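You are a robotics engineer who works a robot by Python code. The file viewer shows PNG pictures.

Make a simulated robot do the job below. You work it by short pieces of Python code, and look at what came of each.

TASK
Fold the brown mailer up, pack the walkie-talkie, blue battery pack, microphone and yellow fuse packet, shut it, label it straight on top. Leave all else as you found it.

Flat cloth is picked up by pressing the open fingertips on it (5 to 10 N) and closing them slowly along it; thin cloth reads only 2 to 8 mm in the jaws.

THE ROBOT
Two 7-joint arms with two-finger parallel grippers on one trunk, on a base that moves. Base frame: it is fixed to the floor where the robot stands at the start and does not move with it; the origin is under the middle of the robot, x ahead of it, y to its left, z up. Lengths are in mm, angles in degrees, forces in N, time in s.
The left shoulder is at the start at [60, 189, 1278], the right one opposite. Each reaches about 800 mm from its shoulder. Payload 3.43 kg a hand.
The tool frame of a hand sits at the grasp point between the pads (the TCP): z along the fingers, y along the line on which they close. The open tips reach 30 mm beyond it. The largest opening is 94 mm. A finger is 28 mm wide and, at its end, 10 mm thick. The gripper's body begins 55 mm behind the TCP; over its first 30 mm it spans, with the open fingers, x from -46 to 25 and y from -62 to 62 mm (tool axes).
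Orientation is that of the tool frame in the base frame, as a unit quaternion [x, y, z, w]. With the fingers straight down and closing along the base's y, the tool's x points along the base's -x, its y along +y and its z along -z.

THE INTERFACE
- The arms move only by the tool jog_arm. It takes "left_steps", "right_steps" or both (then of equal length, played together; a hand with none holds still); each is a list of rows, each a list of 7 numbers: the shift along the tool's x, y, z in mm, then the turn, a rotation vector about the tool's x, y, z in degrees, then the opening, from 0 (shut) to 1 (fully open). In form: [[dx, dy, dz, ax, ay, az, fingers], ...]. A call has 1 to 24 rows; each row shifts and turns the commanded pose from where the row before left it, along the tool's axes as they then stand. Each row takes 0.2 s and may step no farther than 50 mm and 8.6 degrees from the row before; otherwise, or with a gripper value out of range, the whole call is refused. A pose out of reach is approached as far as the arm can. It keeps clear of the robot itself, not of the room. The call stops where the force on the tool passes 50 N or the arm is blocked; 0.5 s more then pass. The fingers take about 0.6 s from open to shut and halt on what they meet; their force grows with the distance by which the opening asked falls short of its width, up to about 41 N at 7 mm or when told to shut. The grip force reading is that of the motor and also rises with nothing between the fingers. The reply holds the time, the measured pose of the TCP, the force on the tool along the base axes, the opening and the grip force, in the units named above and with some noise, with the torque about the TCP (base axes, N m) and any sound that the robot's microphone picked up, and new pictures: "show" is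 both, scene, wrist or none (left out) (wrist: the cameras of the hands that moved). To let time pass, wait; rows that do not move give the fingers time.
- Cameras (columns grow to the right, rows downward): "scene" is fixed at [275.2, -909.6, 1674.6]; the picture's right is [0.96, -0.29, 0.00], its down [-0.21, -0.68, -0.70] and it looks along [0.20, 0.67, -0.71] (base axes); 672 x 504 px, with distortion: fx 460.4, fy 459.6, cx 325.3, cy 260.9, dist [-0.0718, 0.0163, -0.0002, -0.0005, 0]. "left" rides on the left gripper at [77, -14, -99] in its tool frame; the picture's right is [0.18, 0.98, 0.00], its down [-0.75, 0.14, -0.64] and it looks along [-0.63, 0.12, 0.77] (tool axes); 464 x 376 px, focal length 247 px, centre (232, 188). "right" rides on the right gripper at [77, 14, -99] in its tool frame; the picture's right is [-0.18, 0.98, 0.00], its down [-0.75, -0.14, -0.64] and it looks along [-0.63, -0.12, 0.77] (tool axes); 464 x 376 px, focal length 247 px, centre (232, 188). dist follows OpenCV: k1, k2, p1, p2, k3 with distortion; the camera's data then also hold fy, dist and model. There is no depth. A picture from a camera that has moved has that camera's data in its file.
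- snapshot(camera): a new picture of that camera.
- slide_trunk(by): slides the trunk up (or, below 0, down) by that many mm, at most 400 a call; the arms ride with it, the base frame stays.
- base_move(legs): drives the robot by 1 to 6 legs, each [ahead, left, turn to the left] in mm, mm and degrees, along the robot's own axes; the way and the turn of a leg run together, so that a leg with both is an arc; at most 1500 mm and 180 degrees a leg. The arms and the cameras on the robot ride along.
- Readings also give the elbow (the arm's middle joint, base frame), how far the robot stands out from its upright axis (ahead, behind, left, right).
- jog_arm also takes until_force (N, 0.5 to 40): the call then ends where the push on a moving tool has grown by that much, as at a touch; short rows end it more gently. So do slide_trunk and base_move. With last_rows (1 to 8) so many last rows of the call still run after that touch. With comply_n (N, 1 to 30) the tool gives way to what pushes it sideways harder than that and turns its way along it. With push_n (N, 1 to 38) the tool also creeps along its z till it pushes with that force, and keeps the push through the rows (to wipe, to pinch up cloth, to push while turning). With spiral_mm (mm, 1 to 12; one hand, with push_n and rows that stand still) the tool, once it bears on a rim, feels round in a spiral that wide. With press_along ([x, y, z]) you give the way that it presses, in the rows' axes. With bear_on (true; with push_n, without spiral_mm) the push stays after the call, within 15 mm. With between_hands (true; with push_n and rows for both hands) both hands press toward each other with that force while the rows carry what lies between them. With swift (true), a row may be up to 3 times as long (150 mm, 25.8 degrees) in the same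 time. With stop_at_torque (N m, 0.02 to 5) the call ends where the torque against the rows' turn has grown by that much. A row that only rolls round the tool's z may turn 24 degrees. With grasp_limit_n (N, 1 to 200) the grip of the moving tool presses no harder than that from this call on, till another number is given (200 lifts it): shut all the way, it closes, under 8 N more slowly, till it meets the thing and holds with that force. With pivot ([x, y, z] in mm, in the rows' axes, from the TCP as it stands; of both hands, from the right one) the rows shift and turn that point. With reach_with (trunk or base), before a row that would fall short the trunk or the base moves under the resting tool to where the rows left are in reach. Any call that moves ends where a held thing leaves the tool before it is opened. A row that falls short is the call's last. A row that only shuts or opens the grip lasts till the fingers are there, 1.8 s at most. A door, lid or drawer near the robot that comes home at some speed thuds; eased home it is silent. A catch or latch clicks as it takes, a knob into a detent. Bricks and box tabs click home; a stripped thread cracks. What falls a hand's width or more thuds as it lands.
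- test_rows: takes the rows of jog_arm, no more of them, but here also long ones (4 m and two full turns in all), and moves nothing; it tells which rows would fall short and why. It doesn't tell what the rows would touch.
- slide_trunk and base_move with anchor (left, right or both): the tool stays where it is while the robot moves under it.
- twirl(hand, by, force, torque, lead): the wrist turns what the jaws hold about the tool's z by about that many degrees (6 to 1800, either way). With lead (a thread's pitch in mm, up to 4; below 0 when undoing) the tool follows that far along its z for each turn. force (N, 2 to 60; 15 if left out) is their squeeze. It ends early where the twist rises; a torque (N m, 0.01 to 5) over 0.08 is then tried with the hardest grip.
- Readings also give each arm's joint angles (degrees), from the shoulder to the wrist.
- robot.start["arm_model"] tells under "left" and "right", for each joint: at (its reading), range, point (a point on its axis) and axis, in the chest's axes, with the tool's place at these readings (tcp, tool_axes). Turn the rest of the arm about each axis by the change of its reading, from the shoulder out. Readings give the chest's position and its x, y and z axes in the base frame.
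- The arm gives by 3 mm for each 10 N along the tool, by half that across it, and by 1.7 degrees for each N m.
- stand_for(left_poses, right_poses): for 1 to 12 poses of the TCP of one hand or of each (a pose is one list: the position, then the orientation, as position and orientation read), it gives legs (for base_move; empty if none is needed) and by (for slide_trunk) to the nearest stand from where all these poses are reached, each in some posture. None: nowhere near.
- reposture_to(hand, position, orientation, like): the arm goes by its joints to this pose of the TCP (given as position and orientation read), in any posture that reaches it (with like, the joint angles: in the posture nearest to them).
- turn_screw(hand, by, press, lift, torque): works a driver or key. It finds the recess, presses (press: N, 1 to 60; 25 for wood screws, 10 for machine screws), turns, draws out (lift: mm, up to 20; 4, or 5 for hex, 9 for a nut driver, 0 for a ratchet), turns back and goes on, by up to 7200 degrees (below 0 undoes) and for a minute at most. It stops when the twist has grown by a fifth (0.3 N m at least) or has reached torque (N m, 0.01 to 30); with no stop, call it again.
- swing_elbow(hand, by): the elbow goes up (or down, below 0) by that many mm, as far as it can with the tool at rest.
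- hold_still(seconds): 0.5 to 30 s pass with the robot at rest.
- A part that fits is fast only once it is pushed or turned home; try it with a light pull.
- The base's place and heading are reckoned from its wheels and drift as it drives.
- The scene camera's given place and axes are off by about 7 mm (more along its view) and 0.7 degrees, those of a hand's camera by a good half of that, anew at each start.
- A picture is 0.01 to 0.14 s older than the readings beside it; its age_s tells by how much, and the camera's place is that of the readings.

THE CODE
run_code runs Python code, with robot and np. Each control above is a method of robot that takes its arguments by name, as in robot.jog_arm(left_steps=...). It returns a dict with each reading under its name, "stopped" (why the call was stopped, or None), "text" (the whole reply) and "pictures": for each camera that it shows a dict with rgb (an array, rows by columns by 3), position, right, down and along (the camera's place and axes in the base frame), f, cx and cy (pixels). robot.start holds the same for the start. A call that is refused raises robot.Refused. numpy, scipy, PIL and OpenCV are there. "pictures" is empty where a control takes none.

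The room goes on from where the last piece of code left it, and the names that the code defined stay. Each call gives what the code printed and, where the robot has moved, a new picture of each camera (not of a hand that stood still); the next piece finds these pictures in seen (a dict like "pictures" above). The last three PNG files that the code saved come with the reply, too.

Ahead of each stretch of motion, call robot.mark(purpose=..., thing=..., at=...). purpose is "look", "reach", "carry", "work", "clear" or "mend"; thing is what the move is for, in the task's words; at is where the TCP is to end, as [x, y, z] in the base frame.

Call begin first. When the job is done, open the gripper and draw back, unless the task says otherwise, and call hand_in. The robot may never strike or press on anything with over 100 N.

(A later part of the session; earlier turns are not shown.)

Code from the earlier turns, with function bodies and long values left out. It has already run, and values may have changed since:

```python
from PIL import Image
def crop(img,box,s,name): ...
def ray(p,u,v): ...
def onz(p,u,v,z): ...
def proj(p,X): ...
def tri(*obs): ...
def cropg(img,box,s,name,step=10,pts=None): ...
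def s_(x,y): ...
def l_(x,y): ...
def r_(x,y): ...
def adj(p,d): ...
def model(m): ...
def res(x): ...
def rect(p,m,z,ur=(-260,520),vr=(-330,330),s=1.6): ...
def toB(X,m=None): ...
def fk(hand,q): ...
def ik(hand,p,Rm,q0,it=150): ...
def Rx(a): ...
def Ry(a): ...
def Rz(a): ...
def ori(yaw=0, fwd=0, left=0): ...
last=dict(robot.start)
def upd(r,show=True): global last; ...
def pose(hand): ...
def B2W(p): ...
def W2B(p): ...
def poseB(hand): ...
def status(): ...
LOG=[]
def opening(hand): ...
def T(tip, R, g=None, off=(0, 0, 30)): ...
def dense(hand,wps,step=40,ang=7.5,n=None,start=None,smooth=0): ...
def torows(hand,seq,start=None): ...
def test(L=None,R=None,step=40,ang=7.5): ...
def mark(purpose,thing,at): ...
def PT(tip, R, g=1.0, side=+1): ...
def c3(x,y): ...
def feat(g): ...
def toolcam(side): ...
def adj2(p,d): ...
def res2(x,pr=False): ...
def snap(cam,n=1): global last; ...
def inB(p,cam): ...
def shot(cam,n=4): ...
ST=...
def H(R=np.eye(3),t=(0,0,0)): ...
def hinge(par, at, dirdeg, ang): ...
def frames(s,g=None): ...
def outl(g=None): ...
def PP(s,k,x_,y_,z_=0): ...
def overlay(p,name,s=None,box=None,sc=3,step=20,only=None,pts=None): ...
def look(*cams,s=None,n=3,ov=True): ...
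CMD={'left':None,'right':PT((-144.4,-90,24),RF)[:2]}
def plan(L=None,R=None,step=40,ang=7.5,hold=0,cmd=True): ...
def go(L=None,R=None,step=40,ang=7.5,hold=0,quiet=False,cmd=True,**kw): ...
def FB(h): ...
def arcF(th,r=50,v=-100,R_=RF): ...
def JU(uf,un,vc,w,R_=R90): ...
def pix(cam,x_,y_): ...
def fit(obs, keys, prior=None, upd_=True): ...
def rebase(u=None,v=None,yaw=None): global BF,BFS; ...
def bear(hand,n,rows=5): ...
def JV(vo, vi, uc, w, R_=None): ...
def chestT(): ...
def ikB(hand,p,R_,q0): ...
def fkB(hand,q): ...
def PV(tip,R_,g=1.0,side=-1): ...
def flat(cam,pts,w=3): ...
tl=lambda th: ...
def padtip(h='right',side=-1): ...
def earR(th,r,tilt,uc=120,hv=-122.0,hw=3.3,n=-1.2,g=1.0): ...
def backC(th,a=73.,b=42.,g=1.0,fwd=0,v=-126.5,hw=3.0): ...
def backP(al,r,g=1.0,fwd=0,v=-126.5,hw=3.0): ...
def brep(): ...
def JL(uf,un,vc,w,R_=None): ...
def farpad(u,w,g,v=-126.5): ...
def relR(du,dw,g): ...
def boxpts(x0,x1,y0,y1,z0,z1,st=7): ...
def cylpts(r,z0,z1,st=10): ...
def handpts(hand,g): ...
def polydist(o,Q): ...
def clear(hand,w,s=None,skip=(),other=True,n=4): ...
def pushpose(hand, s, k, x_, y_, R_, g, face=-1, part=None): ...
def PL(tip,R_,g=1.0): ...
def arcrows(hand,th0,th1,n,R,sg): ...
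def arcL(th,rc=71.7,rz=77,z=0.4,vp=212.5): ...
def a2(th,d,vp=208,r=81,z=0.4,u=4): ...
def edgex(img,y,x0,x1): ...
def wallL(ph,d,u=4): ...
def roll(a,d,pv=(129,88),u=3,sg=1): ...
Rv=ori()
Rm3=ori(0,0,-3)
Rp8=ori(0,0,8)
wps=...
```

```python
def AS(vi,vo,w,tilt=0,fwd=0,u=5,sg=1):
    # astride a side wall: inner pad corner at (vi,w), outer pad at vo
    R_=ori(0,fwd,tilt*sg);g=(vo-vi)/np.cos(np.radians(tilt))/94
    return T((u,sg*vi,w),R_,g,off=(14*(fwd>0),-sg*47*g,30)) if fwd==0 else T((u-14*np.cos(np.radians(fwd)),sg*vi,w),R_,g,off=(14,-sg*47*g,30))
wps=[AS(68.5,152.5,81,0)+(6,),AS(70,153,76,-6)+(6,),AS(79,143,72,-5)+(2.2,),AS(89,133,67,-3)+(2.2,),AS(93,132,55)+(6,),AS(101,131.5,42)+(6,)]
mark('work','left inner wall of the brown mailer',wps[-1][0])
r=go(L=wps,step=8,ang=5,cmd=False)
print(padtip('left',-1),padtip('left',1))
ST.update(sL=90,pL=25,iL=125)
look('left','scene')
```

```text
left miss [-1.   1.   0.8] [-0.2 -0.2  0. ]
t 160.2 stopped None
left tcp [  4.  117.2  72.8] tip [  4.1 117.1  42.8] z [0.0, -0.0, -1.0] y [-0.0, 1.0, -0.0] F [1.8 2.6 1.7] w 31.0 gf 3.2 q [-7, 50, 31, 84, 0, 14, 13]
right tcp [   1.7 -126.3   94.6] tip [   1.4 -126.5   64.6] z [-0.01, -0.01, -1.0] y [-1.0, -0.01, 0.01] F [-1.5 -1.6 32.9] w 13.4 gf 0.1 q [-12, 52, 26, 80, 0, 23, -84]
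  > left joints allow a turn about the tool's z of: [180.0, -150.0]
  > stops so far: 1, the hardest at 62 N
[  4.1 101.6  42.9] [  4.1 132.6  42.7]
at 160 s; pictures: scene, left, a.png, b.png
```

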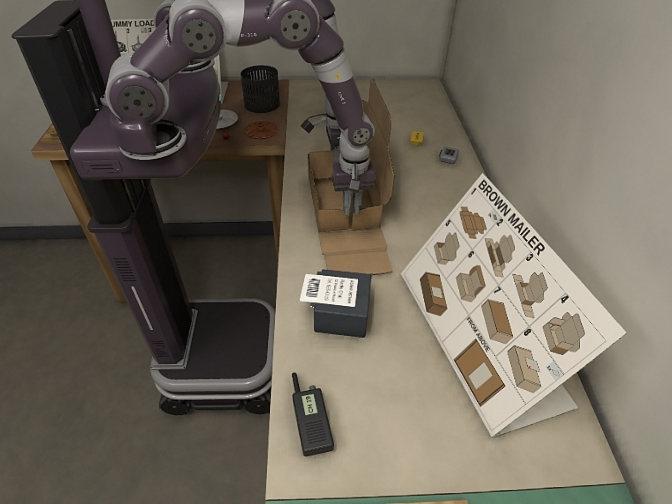

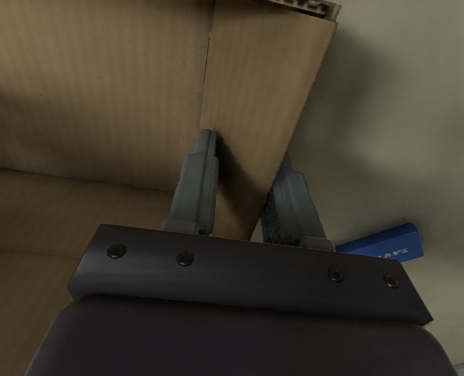

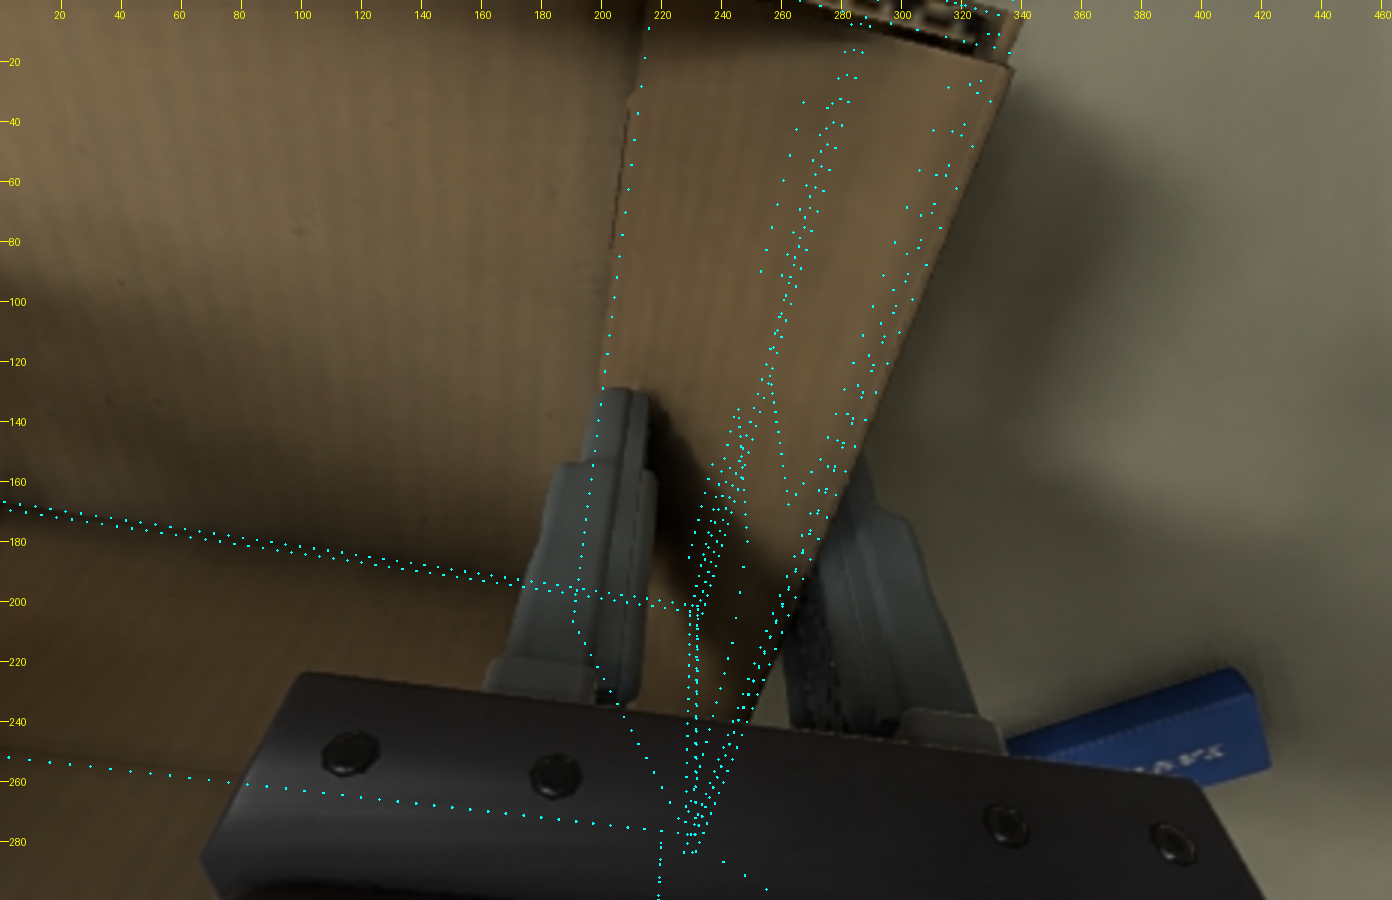

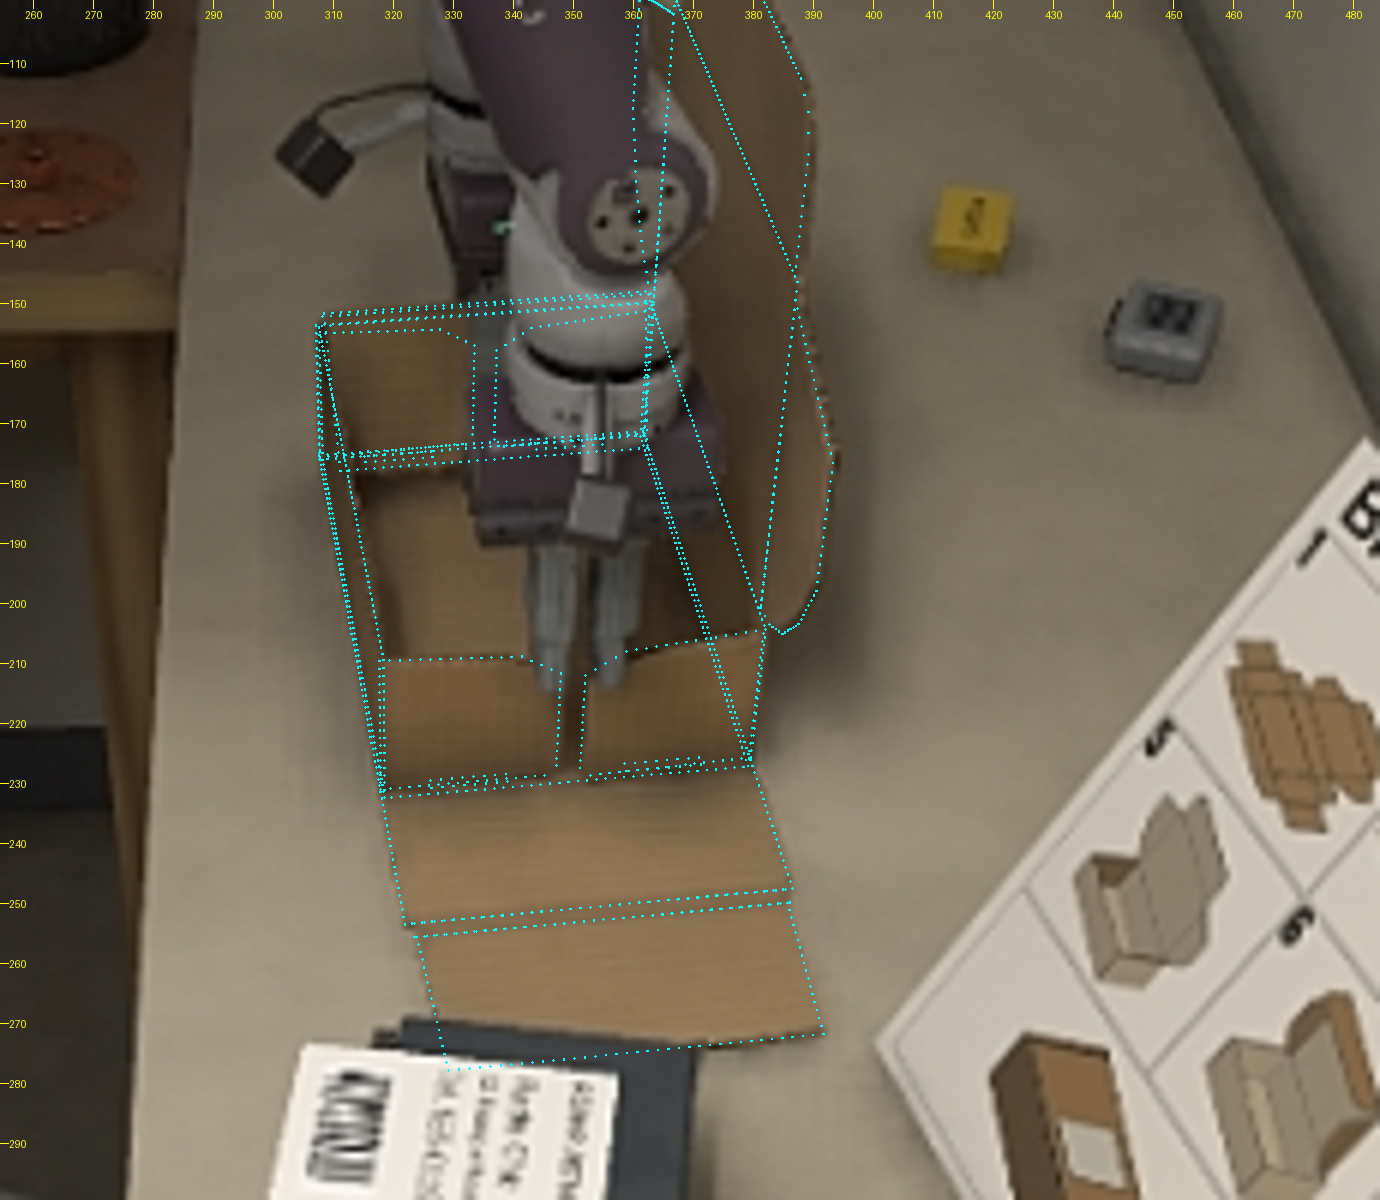

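```python
def AS(vi,vo,w,tilt=0,fwd=0,u=5,sg=1):
    # astride a side wall: lowest corner of the inner pad at (u-14,vi,w), outer pad at vo
    R_=ori(0,fwd,tilt*sg);g=(vo-vi)/np.cos(np.radians(tilt))/94
    return T((u-14,sg*vi,w),R_,g,off=(14,-sg*47*g,30))
wps=[AS(109,133.3,34,.7,9,u=12),AS(115,134.5,27,1.6,18,u=22),AS(119.5,136,21,2.5,27,u=32)]
for w in wps: print(w[0],clear('left',w,skip=(('iL','f'),('pL','f'),('sL','f'),('eFL','f'),('eBL','f'))))
test(L=wps,step=6,ang=4)
```

```text
[  7.1 120.8  66. ] [(28.9, 'body', 'iL'), (29.1, 'body', 'pL'), (30.9, 'f-', 'base'), (31.7, 'f+', 'base')]
[ 12.  123.8  60.1] [(17.4, 'body', 'pL'), (17.5, 'body', 'iL'), (23.8, 'f-', 'base'), (25.3, 'body', 'sL')]
[ 16.9 126.3  54.4] [(5.1, 'body', 'iL'), (5.2, 'body', 'pL'), (12.7, 'body', 'sL'), (17.7, 'f-', 'base')]
{'left': 7}
every row is in reach
at 160 s; pictures: scene
```

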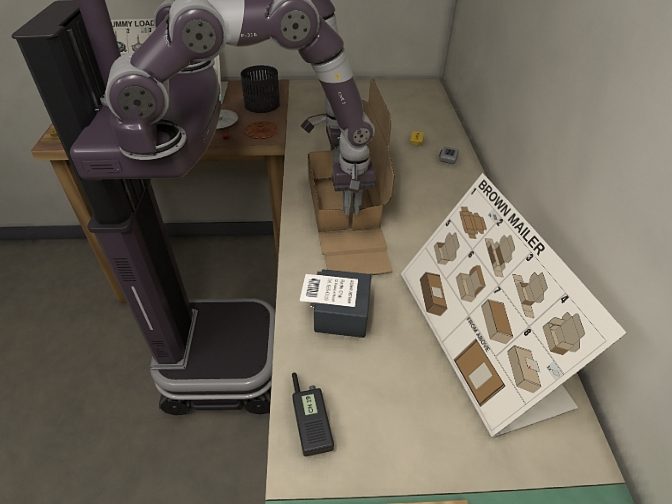

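```python
mark('work','left inner wall of the brown mailer',wps[-1][0])
r=go(L=wps,step=6,ang=4,hold=1,grasp_limit_n=14)
print(padtip('left',-1),padtip('left',1))
ST.update(sL=90,pL=50,iL=128)
look('left','scene')
```

```text
left miss [-2.7  0.   1.3] [-0.2  0.   0.2]
t 163.0 stopped None
left tcp [ 14.1 126.3  55.7] tip [ 27.8 127.5  29. ] z [0.45, 0.04, -0.89] y [-0.0, 1.0, 0.04] F [-1.6 -5.6  2.6] w 16.7 gf 2.9 q [-10, 24, 94, 45, -126, 12, 141]
right tcp [   1.  -127.9   95.8] tip [   0.8 -128.    65.8] z [-0.01, -0.0, -1.0] y [-1.0, -0.01, 0.01] F [-0.9 -1.5 35.5] w 13.3 gf 0.1 q [-12, 52, 26, 80, 0, 23, -84]
  > left joints allow a turn about the tool's z of: [350.0, -40.0]
  > stops so far: 1, the hardest at 62 N
[ 27.8 119.1  28.7] [ 27.7 135.8  29.3]
at 163 s; pictures: scene, left, a.png, b.png
```

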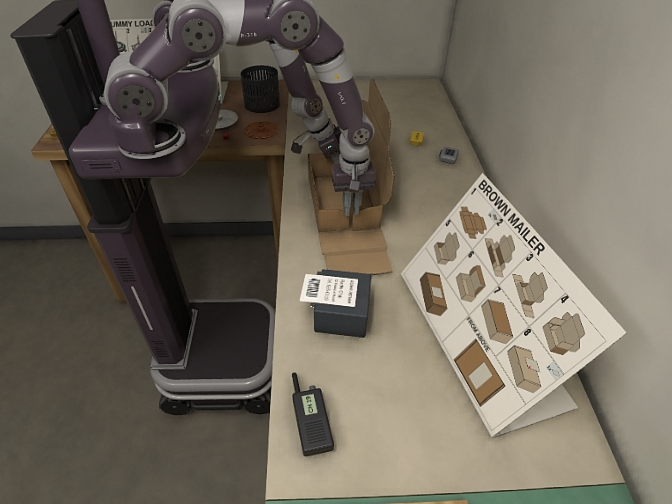

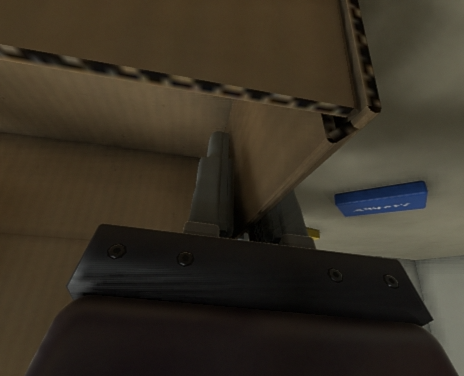

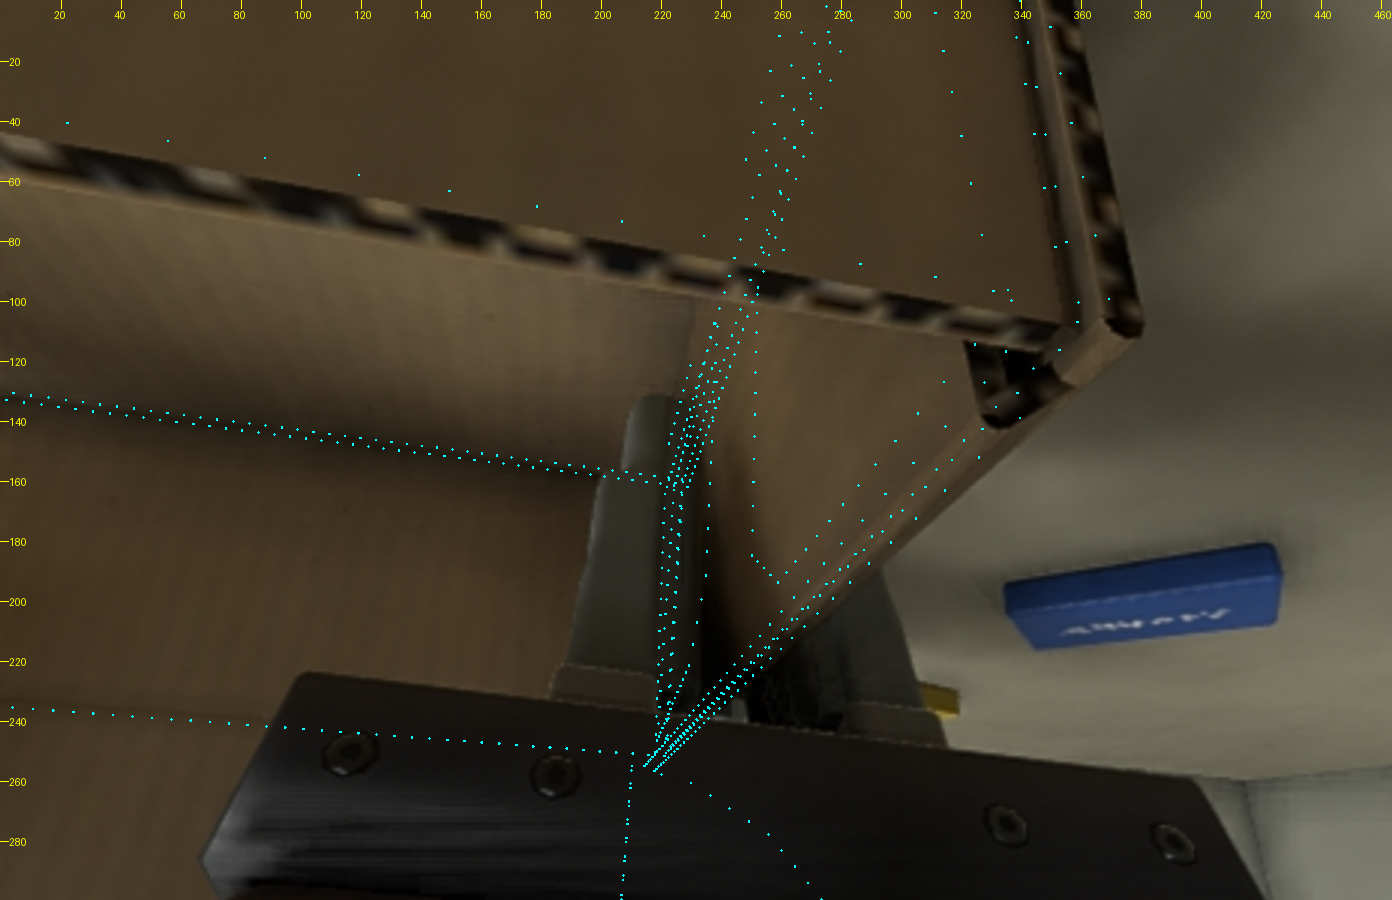

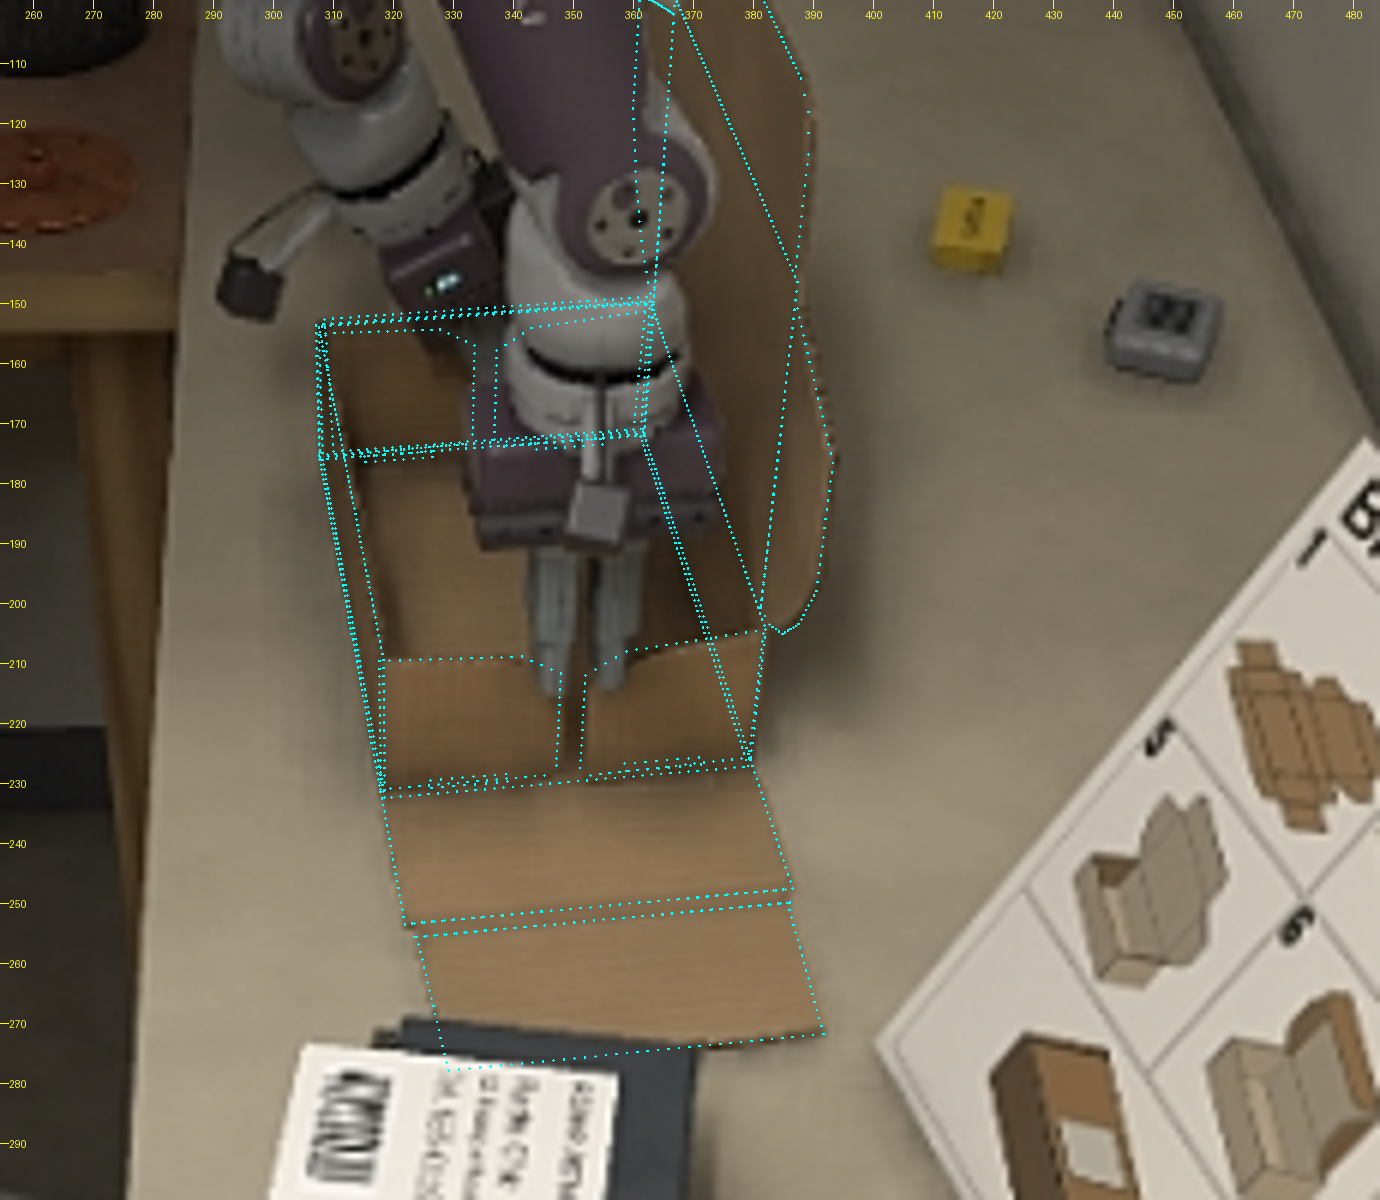

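```python
p0,R_=CMD['left']
mark('work','tabs of the left inner wall',p0+[0,0,-13])
r=go(L=[(p0,R_,0.0,1)],grasp_limit_n=14,hold=2)
r=go(L=[(p0+[0,0,-22],R_,0.0)],step=2.5,until_force=30)
p,R_=poseB('left');print('tip corner',p+R_@[14,0,30],'rail',p+R_@[25,0,-55])
look('left','scene')
```

```text
left miss [-1.7 -0.7  0.2] [-0.4  0.2  0. ]
t 164.2 stopped None
left tcp [ 15.2 125.6  54.6] tip [ 28.7 126.6  27.8] z [0.45, 0.03, -0.89] y [0.0, 1.0, 0.04] F [-1.  -3.8 -0.1] w 14.5 gf 11.9 q [-10, 24, 94, 44, -126, 11, 141]
right tcp [   1.1 -127.9   95.8] tip [   0.9 -128.    65.8] z [-0.01, -0.0, -1.0] y [-1.0, -0.01, 0.01] F [-1.6 -2.3 35.7] w 13.3 gf 0.0 q [-12, 52, 26, 80, 0, 23, -84]
  > left joints allow a turn about the tool's z of: [350.0, -40.0]
  > stops so far: 1, the hardest at 62 N
left miss [-1.7 -0.4 12. ] [-0.9  1.  -0.3]
t 166.8 stopped stopped in row 9 (left hand): the force on the tool changed by as much as was asked; the commanded pose now lies on the row's line, as far along as the tool got
left tcp [ 15.1 125.9  44.4] tip [ 28.3 126.6  17.4] z [0.44, 0.02, -0.9] y [0.01, 1.0, 0.03] F [-2.5 -1.3  3.5] w 14.2 gf 10.7 q [-9, 27, 94, 41, -126, 10, 140]
right tcp [   1.1 -127.4   95.3] tip [   0.9 -127.5   65.3] z [-0.0, -0.0, -1.0] y [-1.0, -0.01, 0.0] F [-0.6 -0.8 35.3] w 12.5 gf 0.0 q [-13, 52, 26, 80, 0, 23, -84]
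  > left joints allow a turn about the tool's z of: [350.0, -30.0]
  > stops so far: 1, the hardest at 62 N
  > stopped in row 9 (left hand): the force on the tool changed by as much as was asked; the commanded pose now lies on the row's line, as far along as the tool got
tip corner [ 15.7 126.8  11.3] rail [-31.4 125.1  82.9]
at 167 s; pictures: scene, left, a.png, b.png
```

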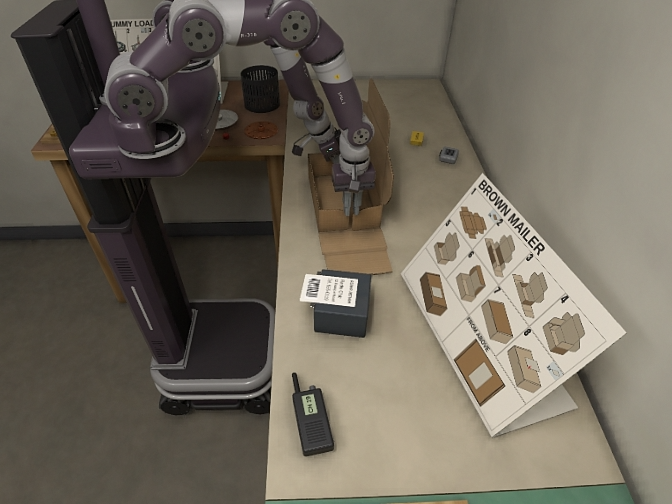

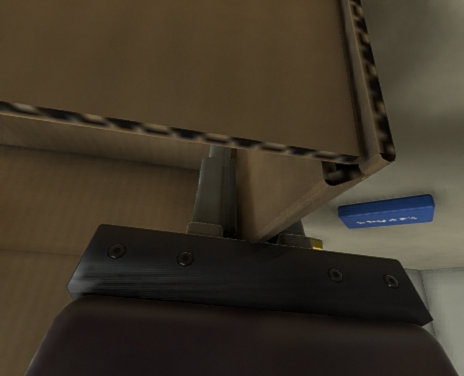

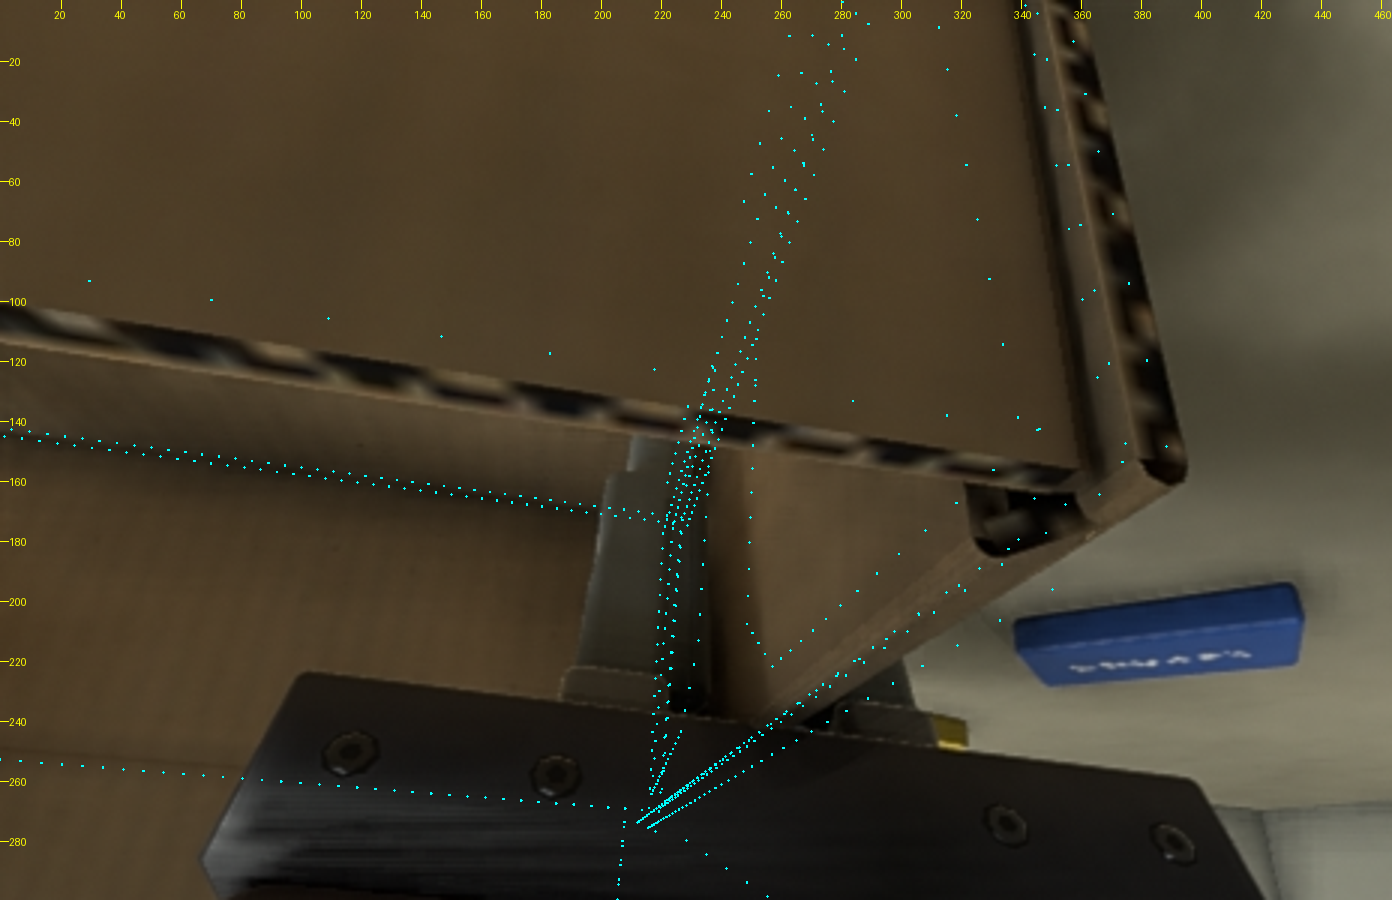

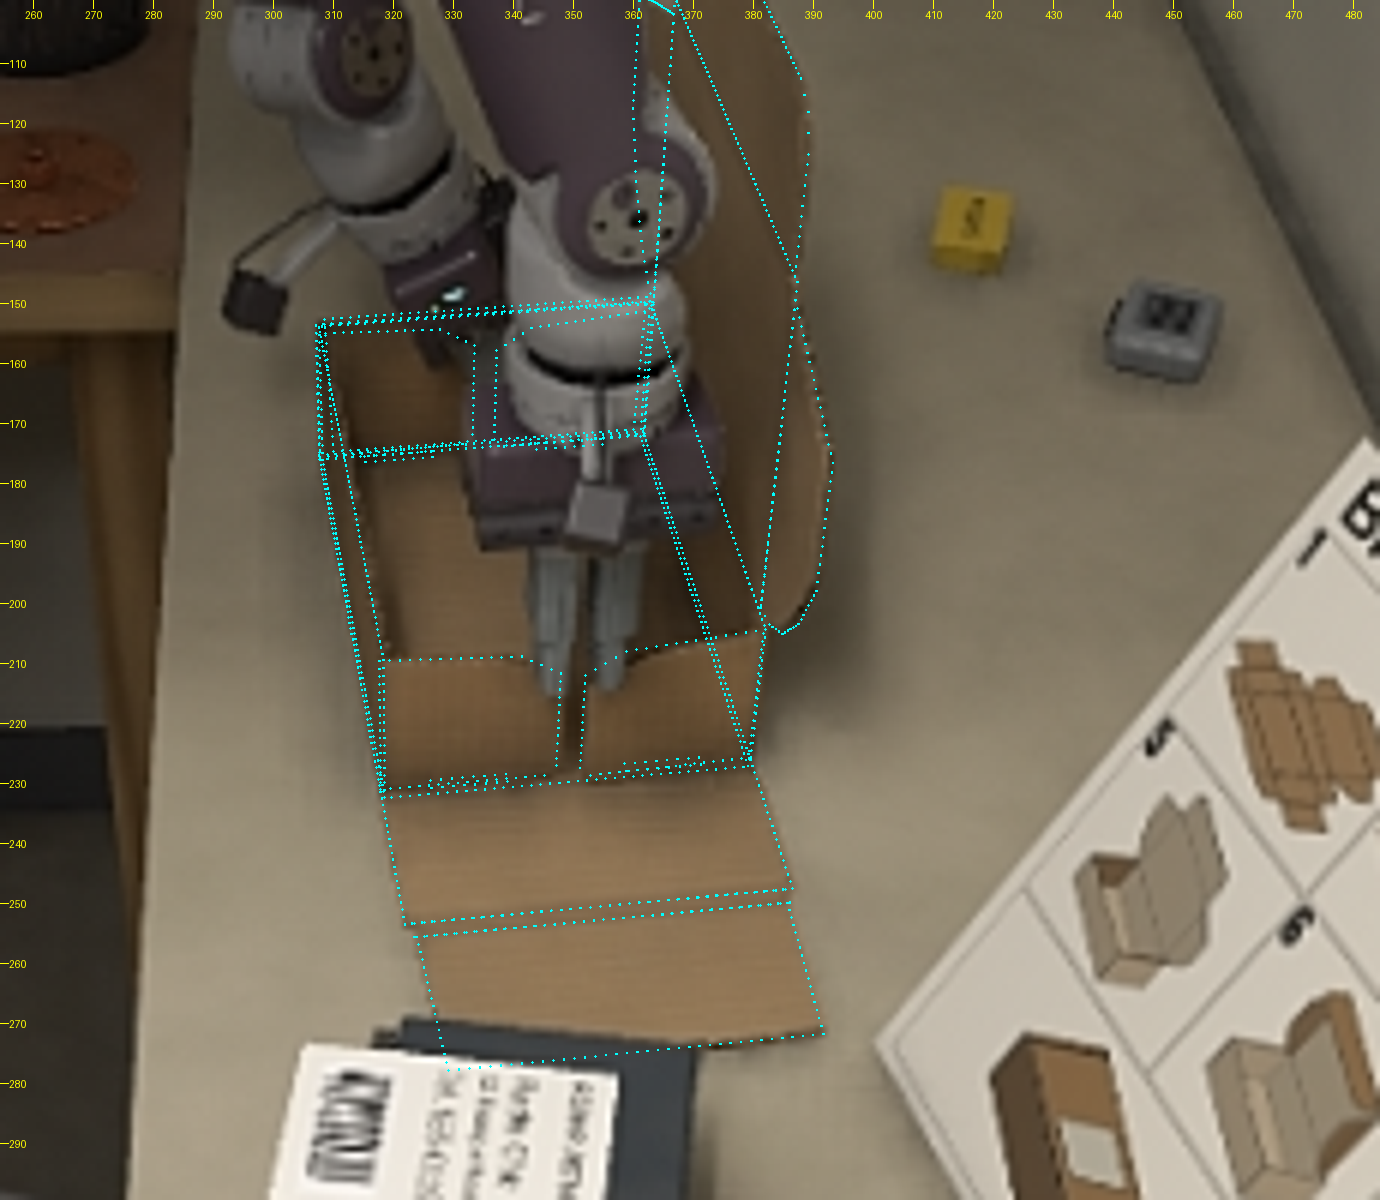

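```python
print(last['text']);print([k for k in last])
Lp=[x for x in LOG if x['cam']=='left']
ims=[Image.fromarray(x['rgb']).crop(b).resize((720,810),Image.BICUBIC) for x,b in ((Lp[-2],(310,70,390,160)),(Lp[-1],(320,110,400,200)))]
W=Image.new('RGB',(1440,810));W.paste(ims[0],(0,0));W.paste(ims[1],(720,0));W=W.point(lambda v:int(255*min(1,v/130)**.7));W.save('a.png')
Image.fromarray(Lp[-1]['rgb']).crop((180,130,330,270)).resize((1200,1120),Image.BICUBIC).point(lambda v:int(255*min(1,v/130)**.7)).save('b.png')
print(Lp[-1]['position'],Lp[-2]['position'])
```

```text
t: 166.8
left_position: [661.2, 181.2, 903.4]
left_orientation: [0.084, 0.971, -0.005, 0.225]
left_contact_force: [-2.7, -0.9, 3.5]
left_ft_torque: [-0.33, 0.42, -0.07]
left_gripper_width: 14.2
left_finger_force: 10.7
left_joint angles: [-9.0, 26.7, 93.7, 40.8, -126.5, 10.0, 140.2]
left_elbow: [467.8, 240.0, 1332.9]
right_position: [606.9, -66.6, 954.3]
right_orientation: [-0.651, 0.759, 0.0, -0.003]
right_contact_force: [-0.7, -0.7, 35.3]
right_still pressing with: 34
right_ft_torque: [-0.03, 0.03, -0.12]
right_gripper_width: 12.5
right_finger_force: 0.0
right_joint angles: [-12.6, 52.3, 25.7, 79.8, -0.5, 22.6, -84.1]
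right_elbow: [476.6, -58.2, 1396.7]
left joints allow a turn about the tool's z of: [350.0, -30.0]
trunk travel left (down, up): [-873.0, 117.0]
robot x, y, heading: [185.3, 153.9, -15.7]
stands out: [520.0, 264.0, 266.0, 267.0]
chest position: [181.0, 156.5, 1298.9]
chest axes: [[0.9618, -0.2738, 0.0021], [0.2738, 0.9618, 0.0], [-0.002, 0.0006, 1.0]]
stops so far: 1, the hardest at 62 N
stopped in row 9 (left hand): the force on the tool changed by as much as was asked; the commanded pose now lies on the row's line, as far along as the tool got
['stopped', 'text', 't', 'left_position', 'left_orientation', 'left_contact_force', 'left_ft_torque', 'left_gripper_width', 'left_finger_force', 'left_joint angles', 'left_elbow', 'right_position', 'right_orientation', 'right_contact_force', 'right_still pressing with', 'right_ft_torque', 'right_gripper_width', 'right_finger_force', 'right_joint angles', 'right_elbow', "left joints allow a turn about the tool's z of", 'trunk travel left (down, up)', 'robot x, y, heading', 'stands out', 'chest position', 'chest axes', 'stops so far', 'stopped in row 9 (left hand)', 'pictures']
[-101.   105.3   97. ] [-104.6  102.8  107.6]
at 167 s; pictures: a.png, b.png
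```

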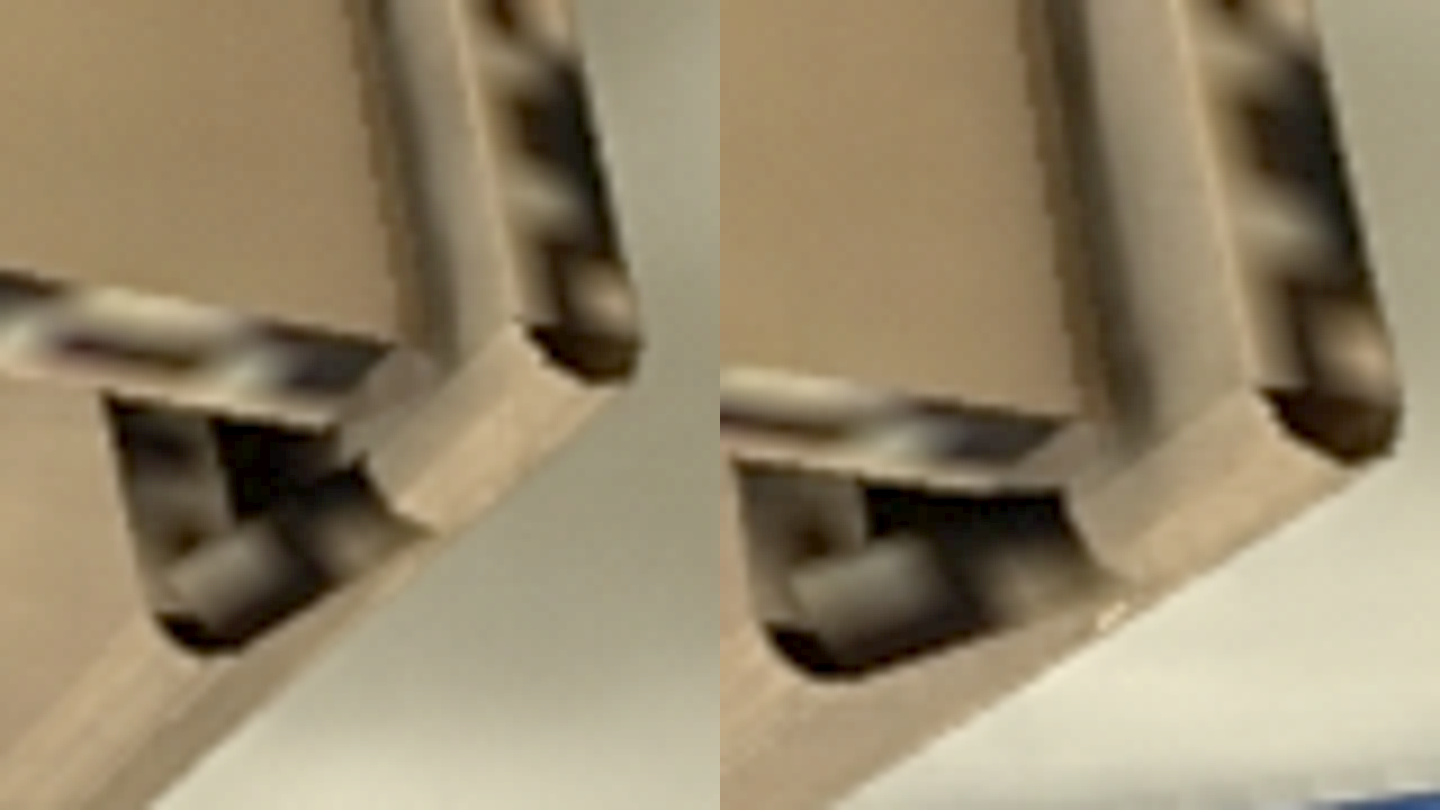

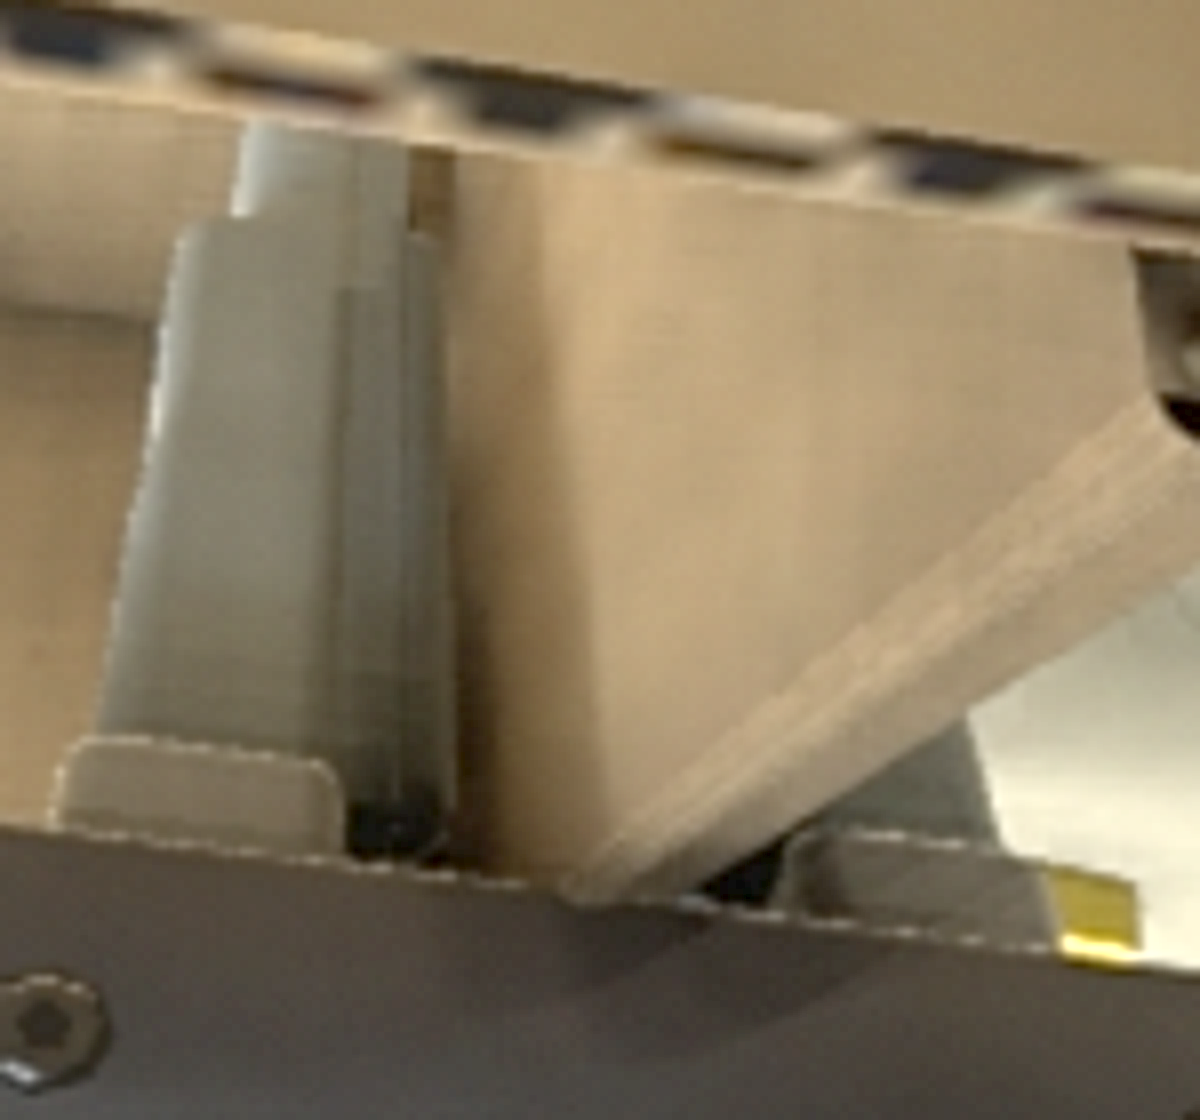

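```python
p,R_=poseB('left')
r=upd(robot.jog_arm(left_steps=[[0,0,0,0,0,0,0]]*7,push_n=38,press_along=[float(v) for v in R_.T@[0,0,-1]],grasp_limit_n=8))
CMD['left']=None
p,R_=poseB('left');print('tip corner',p+R_@[14,0,30],'rail',p+R_@[25,0,-55])
q=shot('left',5)
Image.fromarray(q['rgb']).crop((180,90,420,270)).resize((1440,1080),Image.BICUBIC).point(lambda v:int(255*min(1,v/130)**.7)).save('a.png')
```

```text
t 168.4 stopped None
left tcp [ 16.3 126.6  42. ] tip [ 29.6 127.2  15.1] z [0.44, 0.02, -0.9] y [0.01, 1.0, 0.03] F [-3.9 -0.2 36.3] w 14.5 gf 9.9 q [-9, 28, 93, 40, -126, 10, 140]
right tcp [   0.6 -126.8   96.2] tip [   0.5 -126.9   66.2] z [-0.0, -0.0, -1.0] y [-1.0, -0.01, 0.0] F [ 1.8 -1.5 33.1] w 12.8 gf 0.1 q [-12, 53, 26, 80, 0, 22, -84]
  > left joints allow a turn about the tool's z of: [350.0, -30.0]
  > heard: click, click
  > stops so far: 1, the hardest at 62 N
tip corner [ 17.  127.5   8.9] rail [-30.4 125.9  80.3]
at 168 s; pictures: scene, left, a.png
```

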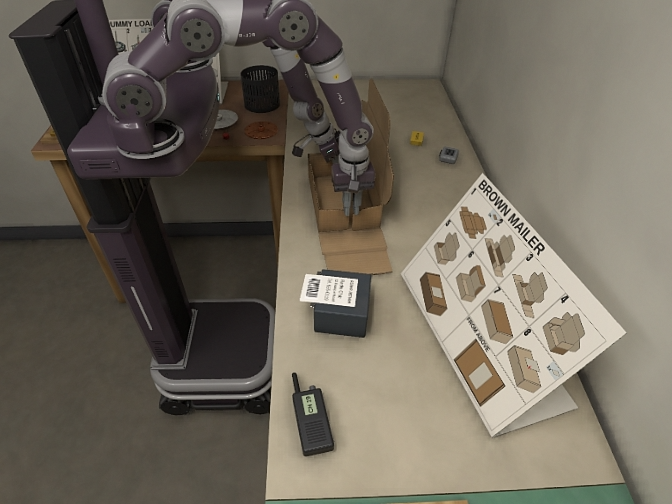

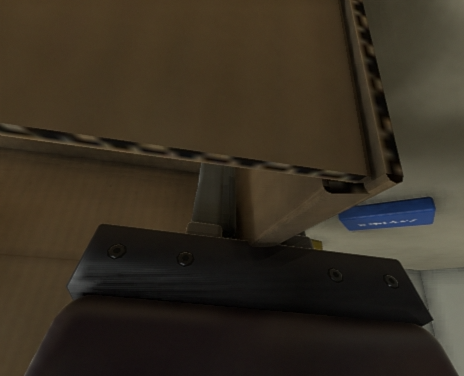

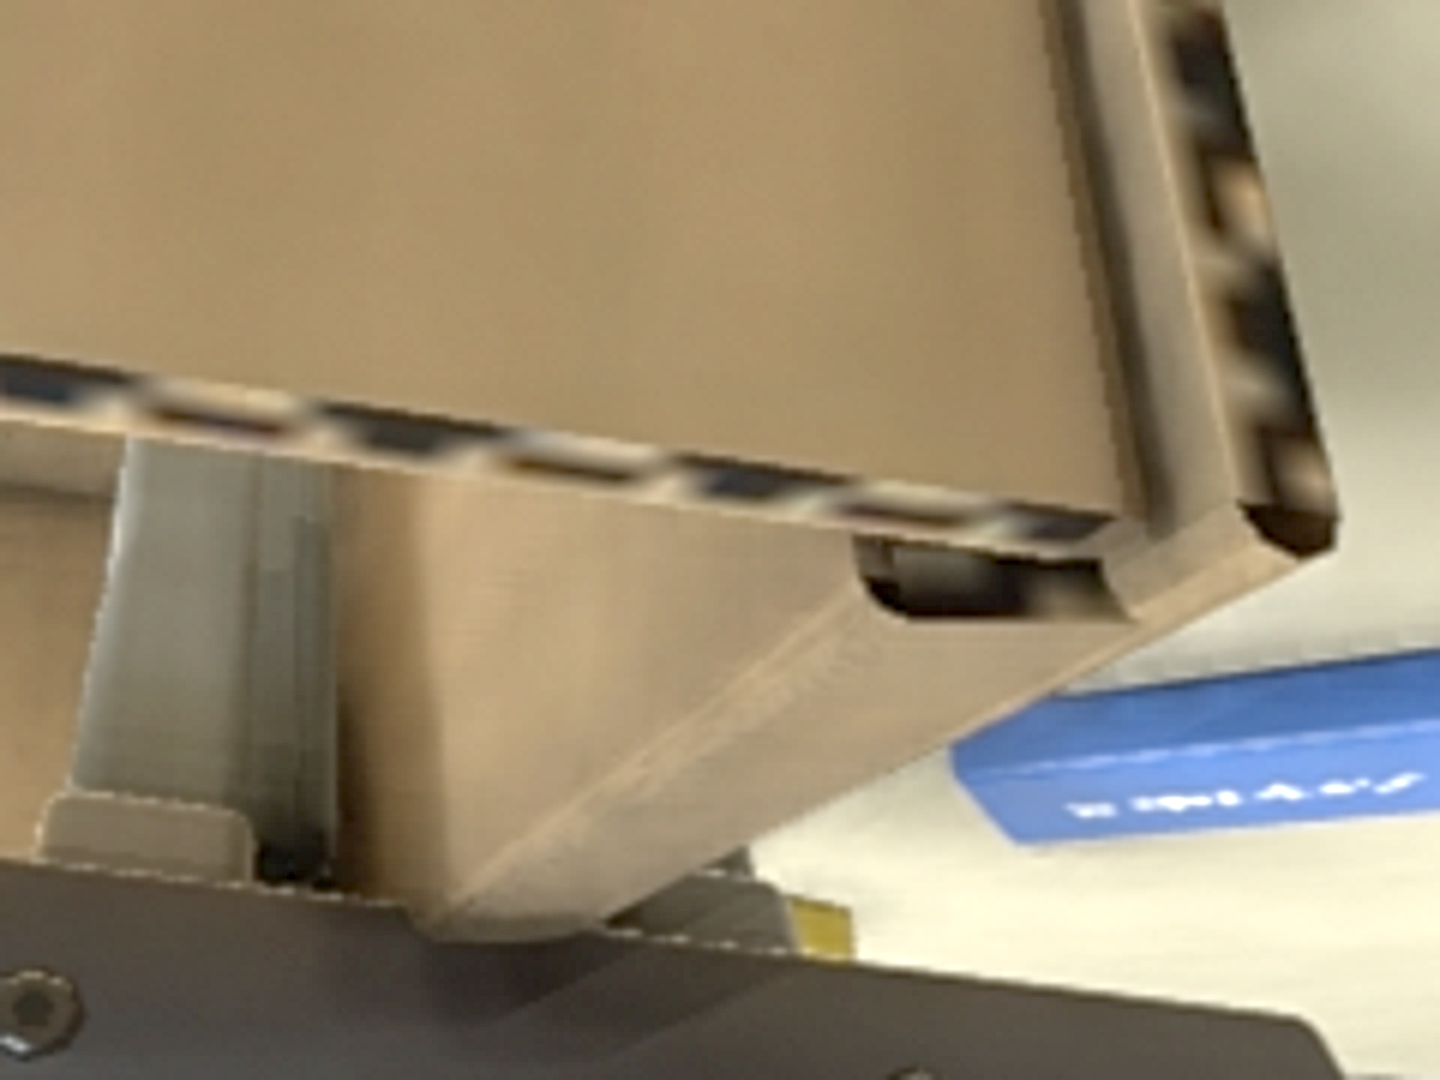

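```python
ST.update(sL=89,pL=84,iL=98)
p,R_=poseB('left')
mark('work','brown mailer held down at its left wall',p)
r=upd(robot.jog_arm(left_steps=[[0,0,0,0,0,0,0]]*2,push_n=30,press_along=[float(v) for v in R_.T@[0,0,-1]],grasp_limit_n=16,bear_on=True),False)
RE=ori(0,0,3.5)
def PR(tip,R_,g=1.0): return PT(tip,R_,g,-1)
p,R_=poseB('right');CMD['right']=(p+[0,0,-14],R_)
wps=[T((1,-129,98),R_,.2)+(25,),T((2,-165,108),ori(70,0,0),.5),T((3,-215,85),ori(30,0,2),.9),PR((2,-288,38),RE)]
for w in wps: print(clear('right',w,n=2))
mark('reach','right side wall of the brown mailer',PR((2,-294,0),RE)[0])
r=go(R=wps,step=30,ang=8.4)
look('right','scene')
```

```text
[(18.1, 'body', 'dR'), (18.6, 'body', 'lid')]
[(12.5, 'body', 'dR'), (36.4, 'f-', 'dR')]
[(35.2, 'body', 'dR'), (41.7, 'f+', 'eFR')]
[(35.0, 'f-', 'iR'), (37.6, 'f-', 'bench')]
right miss [-2.  -1.9 -2.2] [0.1 1.  0.4]
t 172.2 stopped None
left tcp [ 15.6 127.   40.1] tip [ 28.5 127.7  13. ] z [0.43, 0.02, -0.9] y [0.0, 1.0, 0.03] F [-8.7  2.9 33.1] w 14.3 gf 15.3 q [-9, 28, 93, 40, -126, 10, 140]
right tcp [  -0.  -244.9   68.6] tip [  -0.5 -243.    38.7] z [-0.02, 0.06, -1.0] y [-0.01, 1.0, 0.06] F [ 0.3  0.2 -0.5] w 91.9 gf 0.0 q [5, 58, 25, 75, 8, 24, -19]
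  > right joints allow a turn about the tool's z of: [190.0, -150.0]
  > stops so far: 1, the hardest at 62 N
at 172 s; pictures: scene, right, a.png, b.png
```

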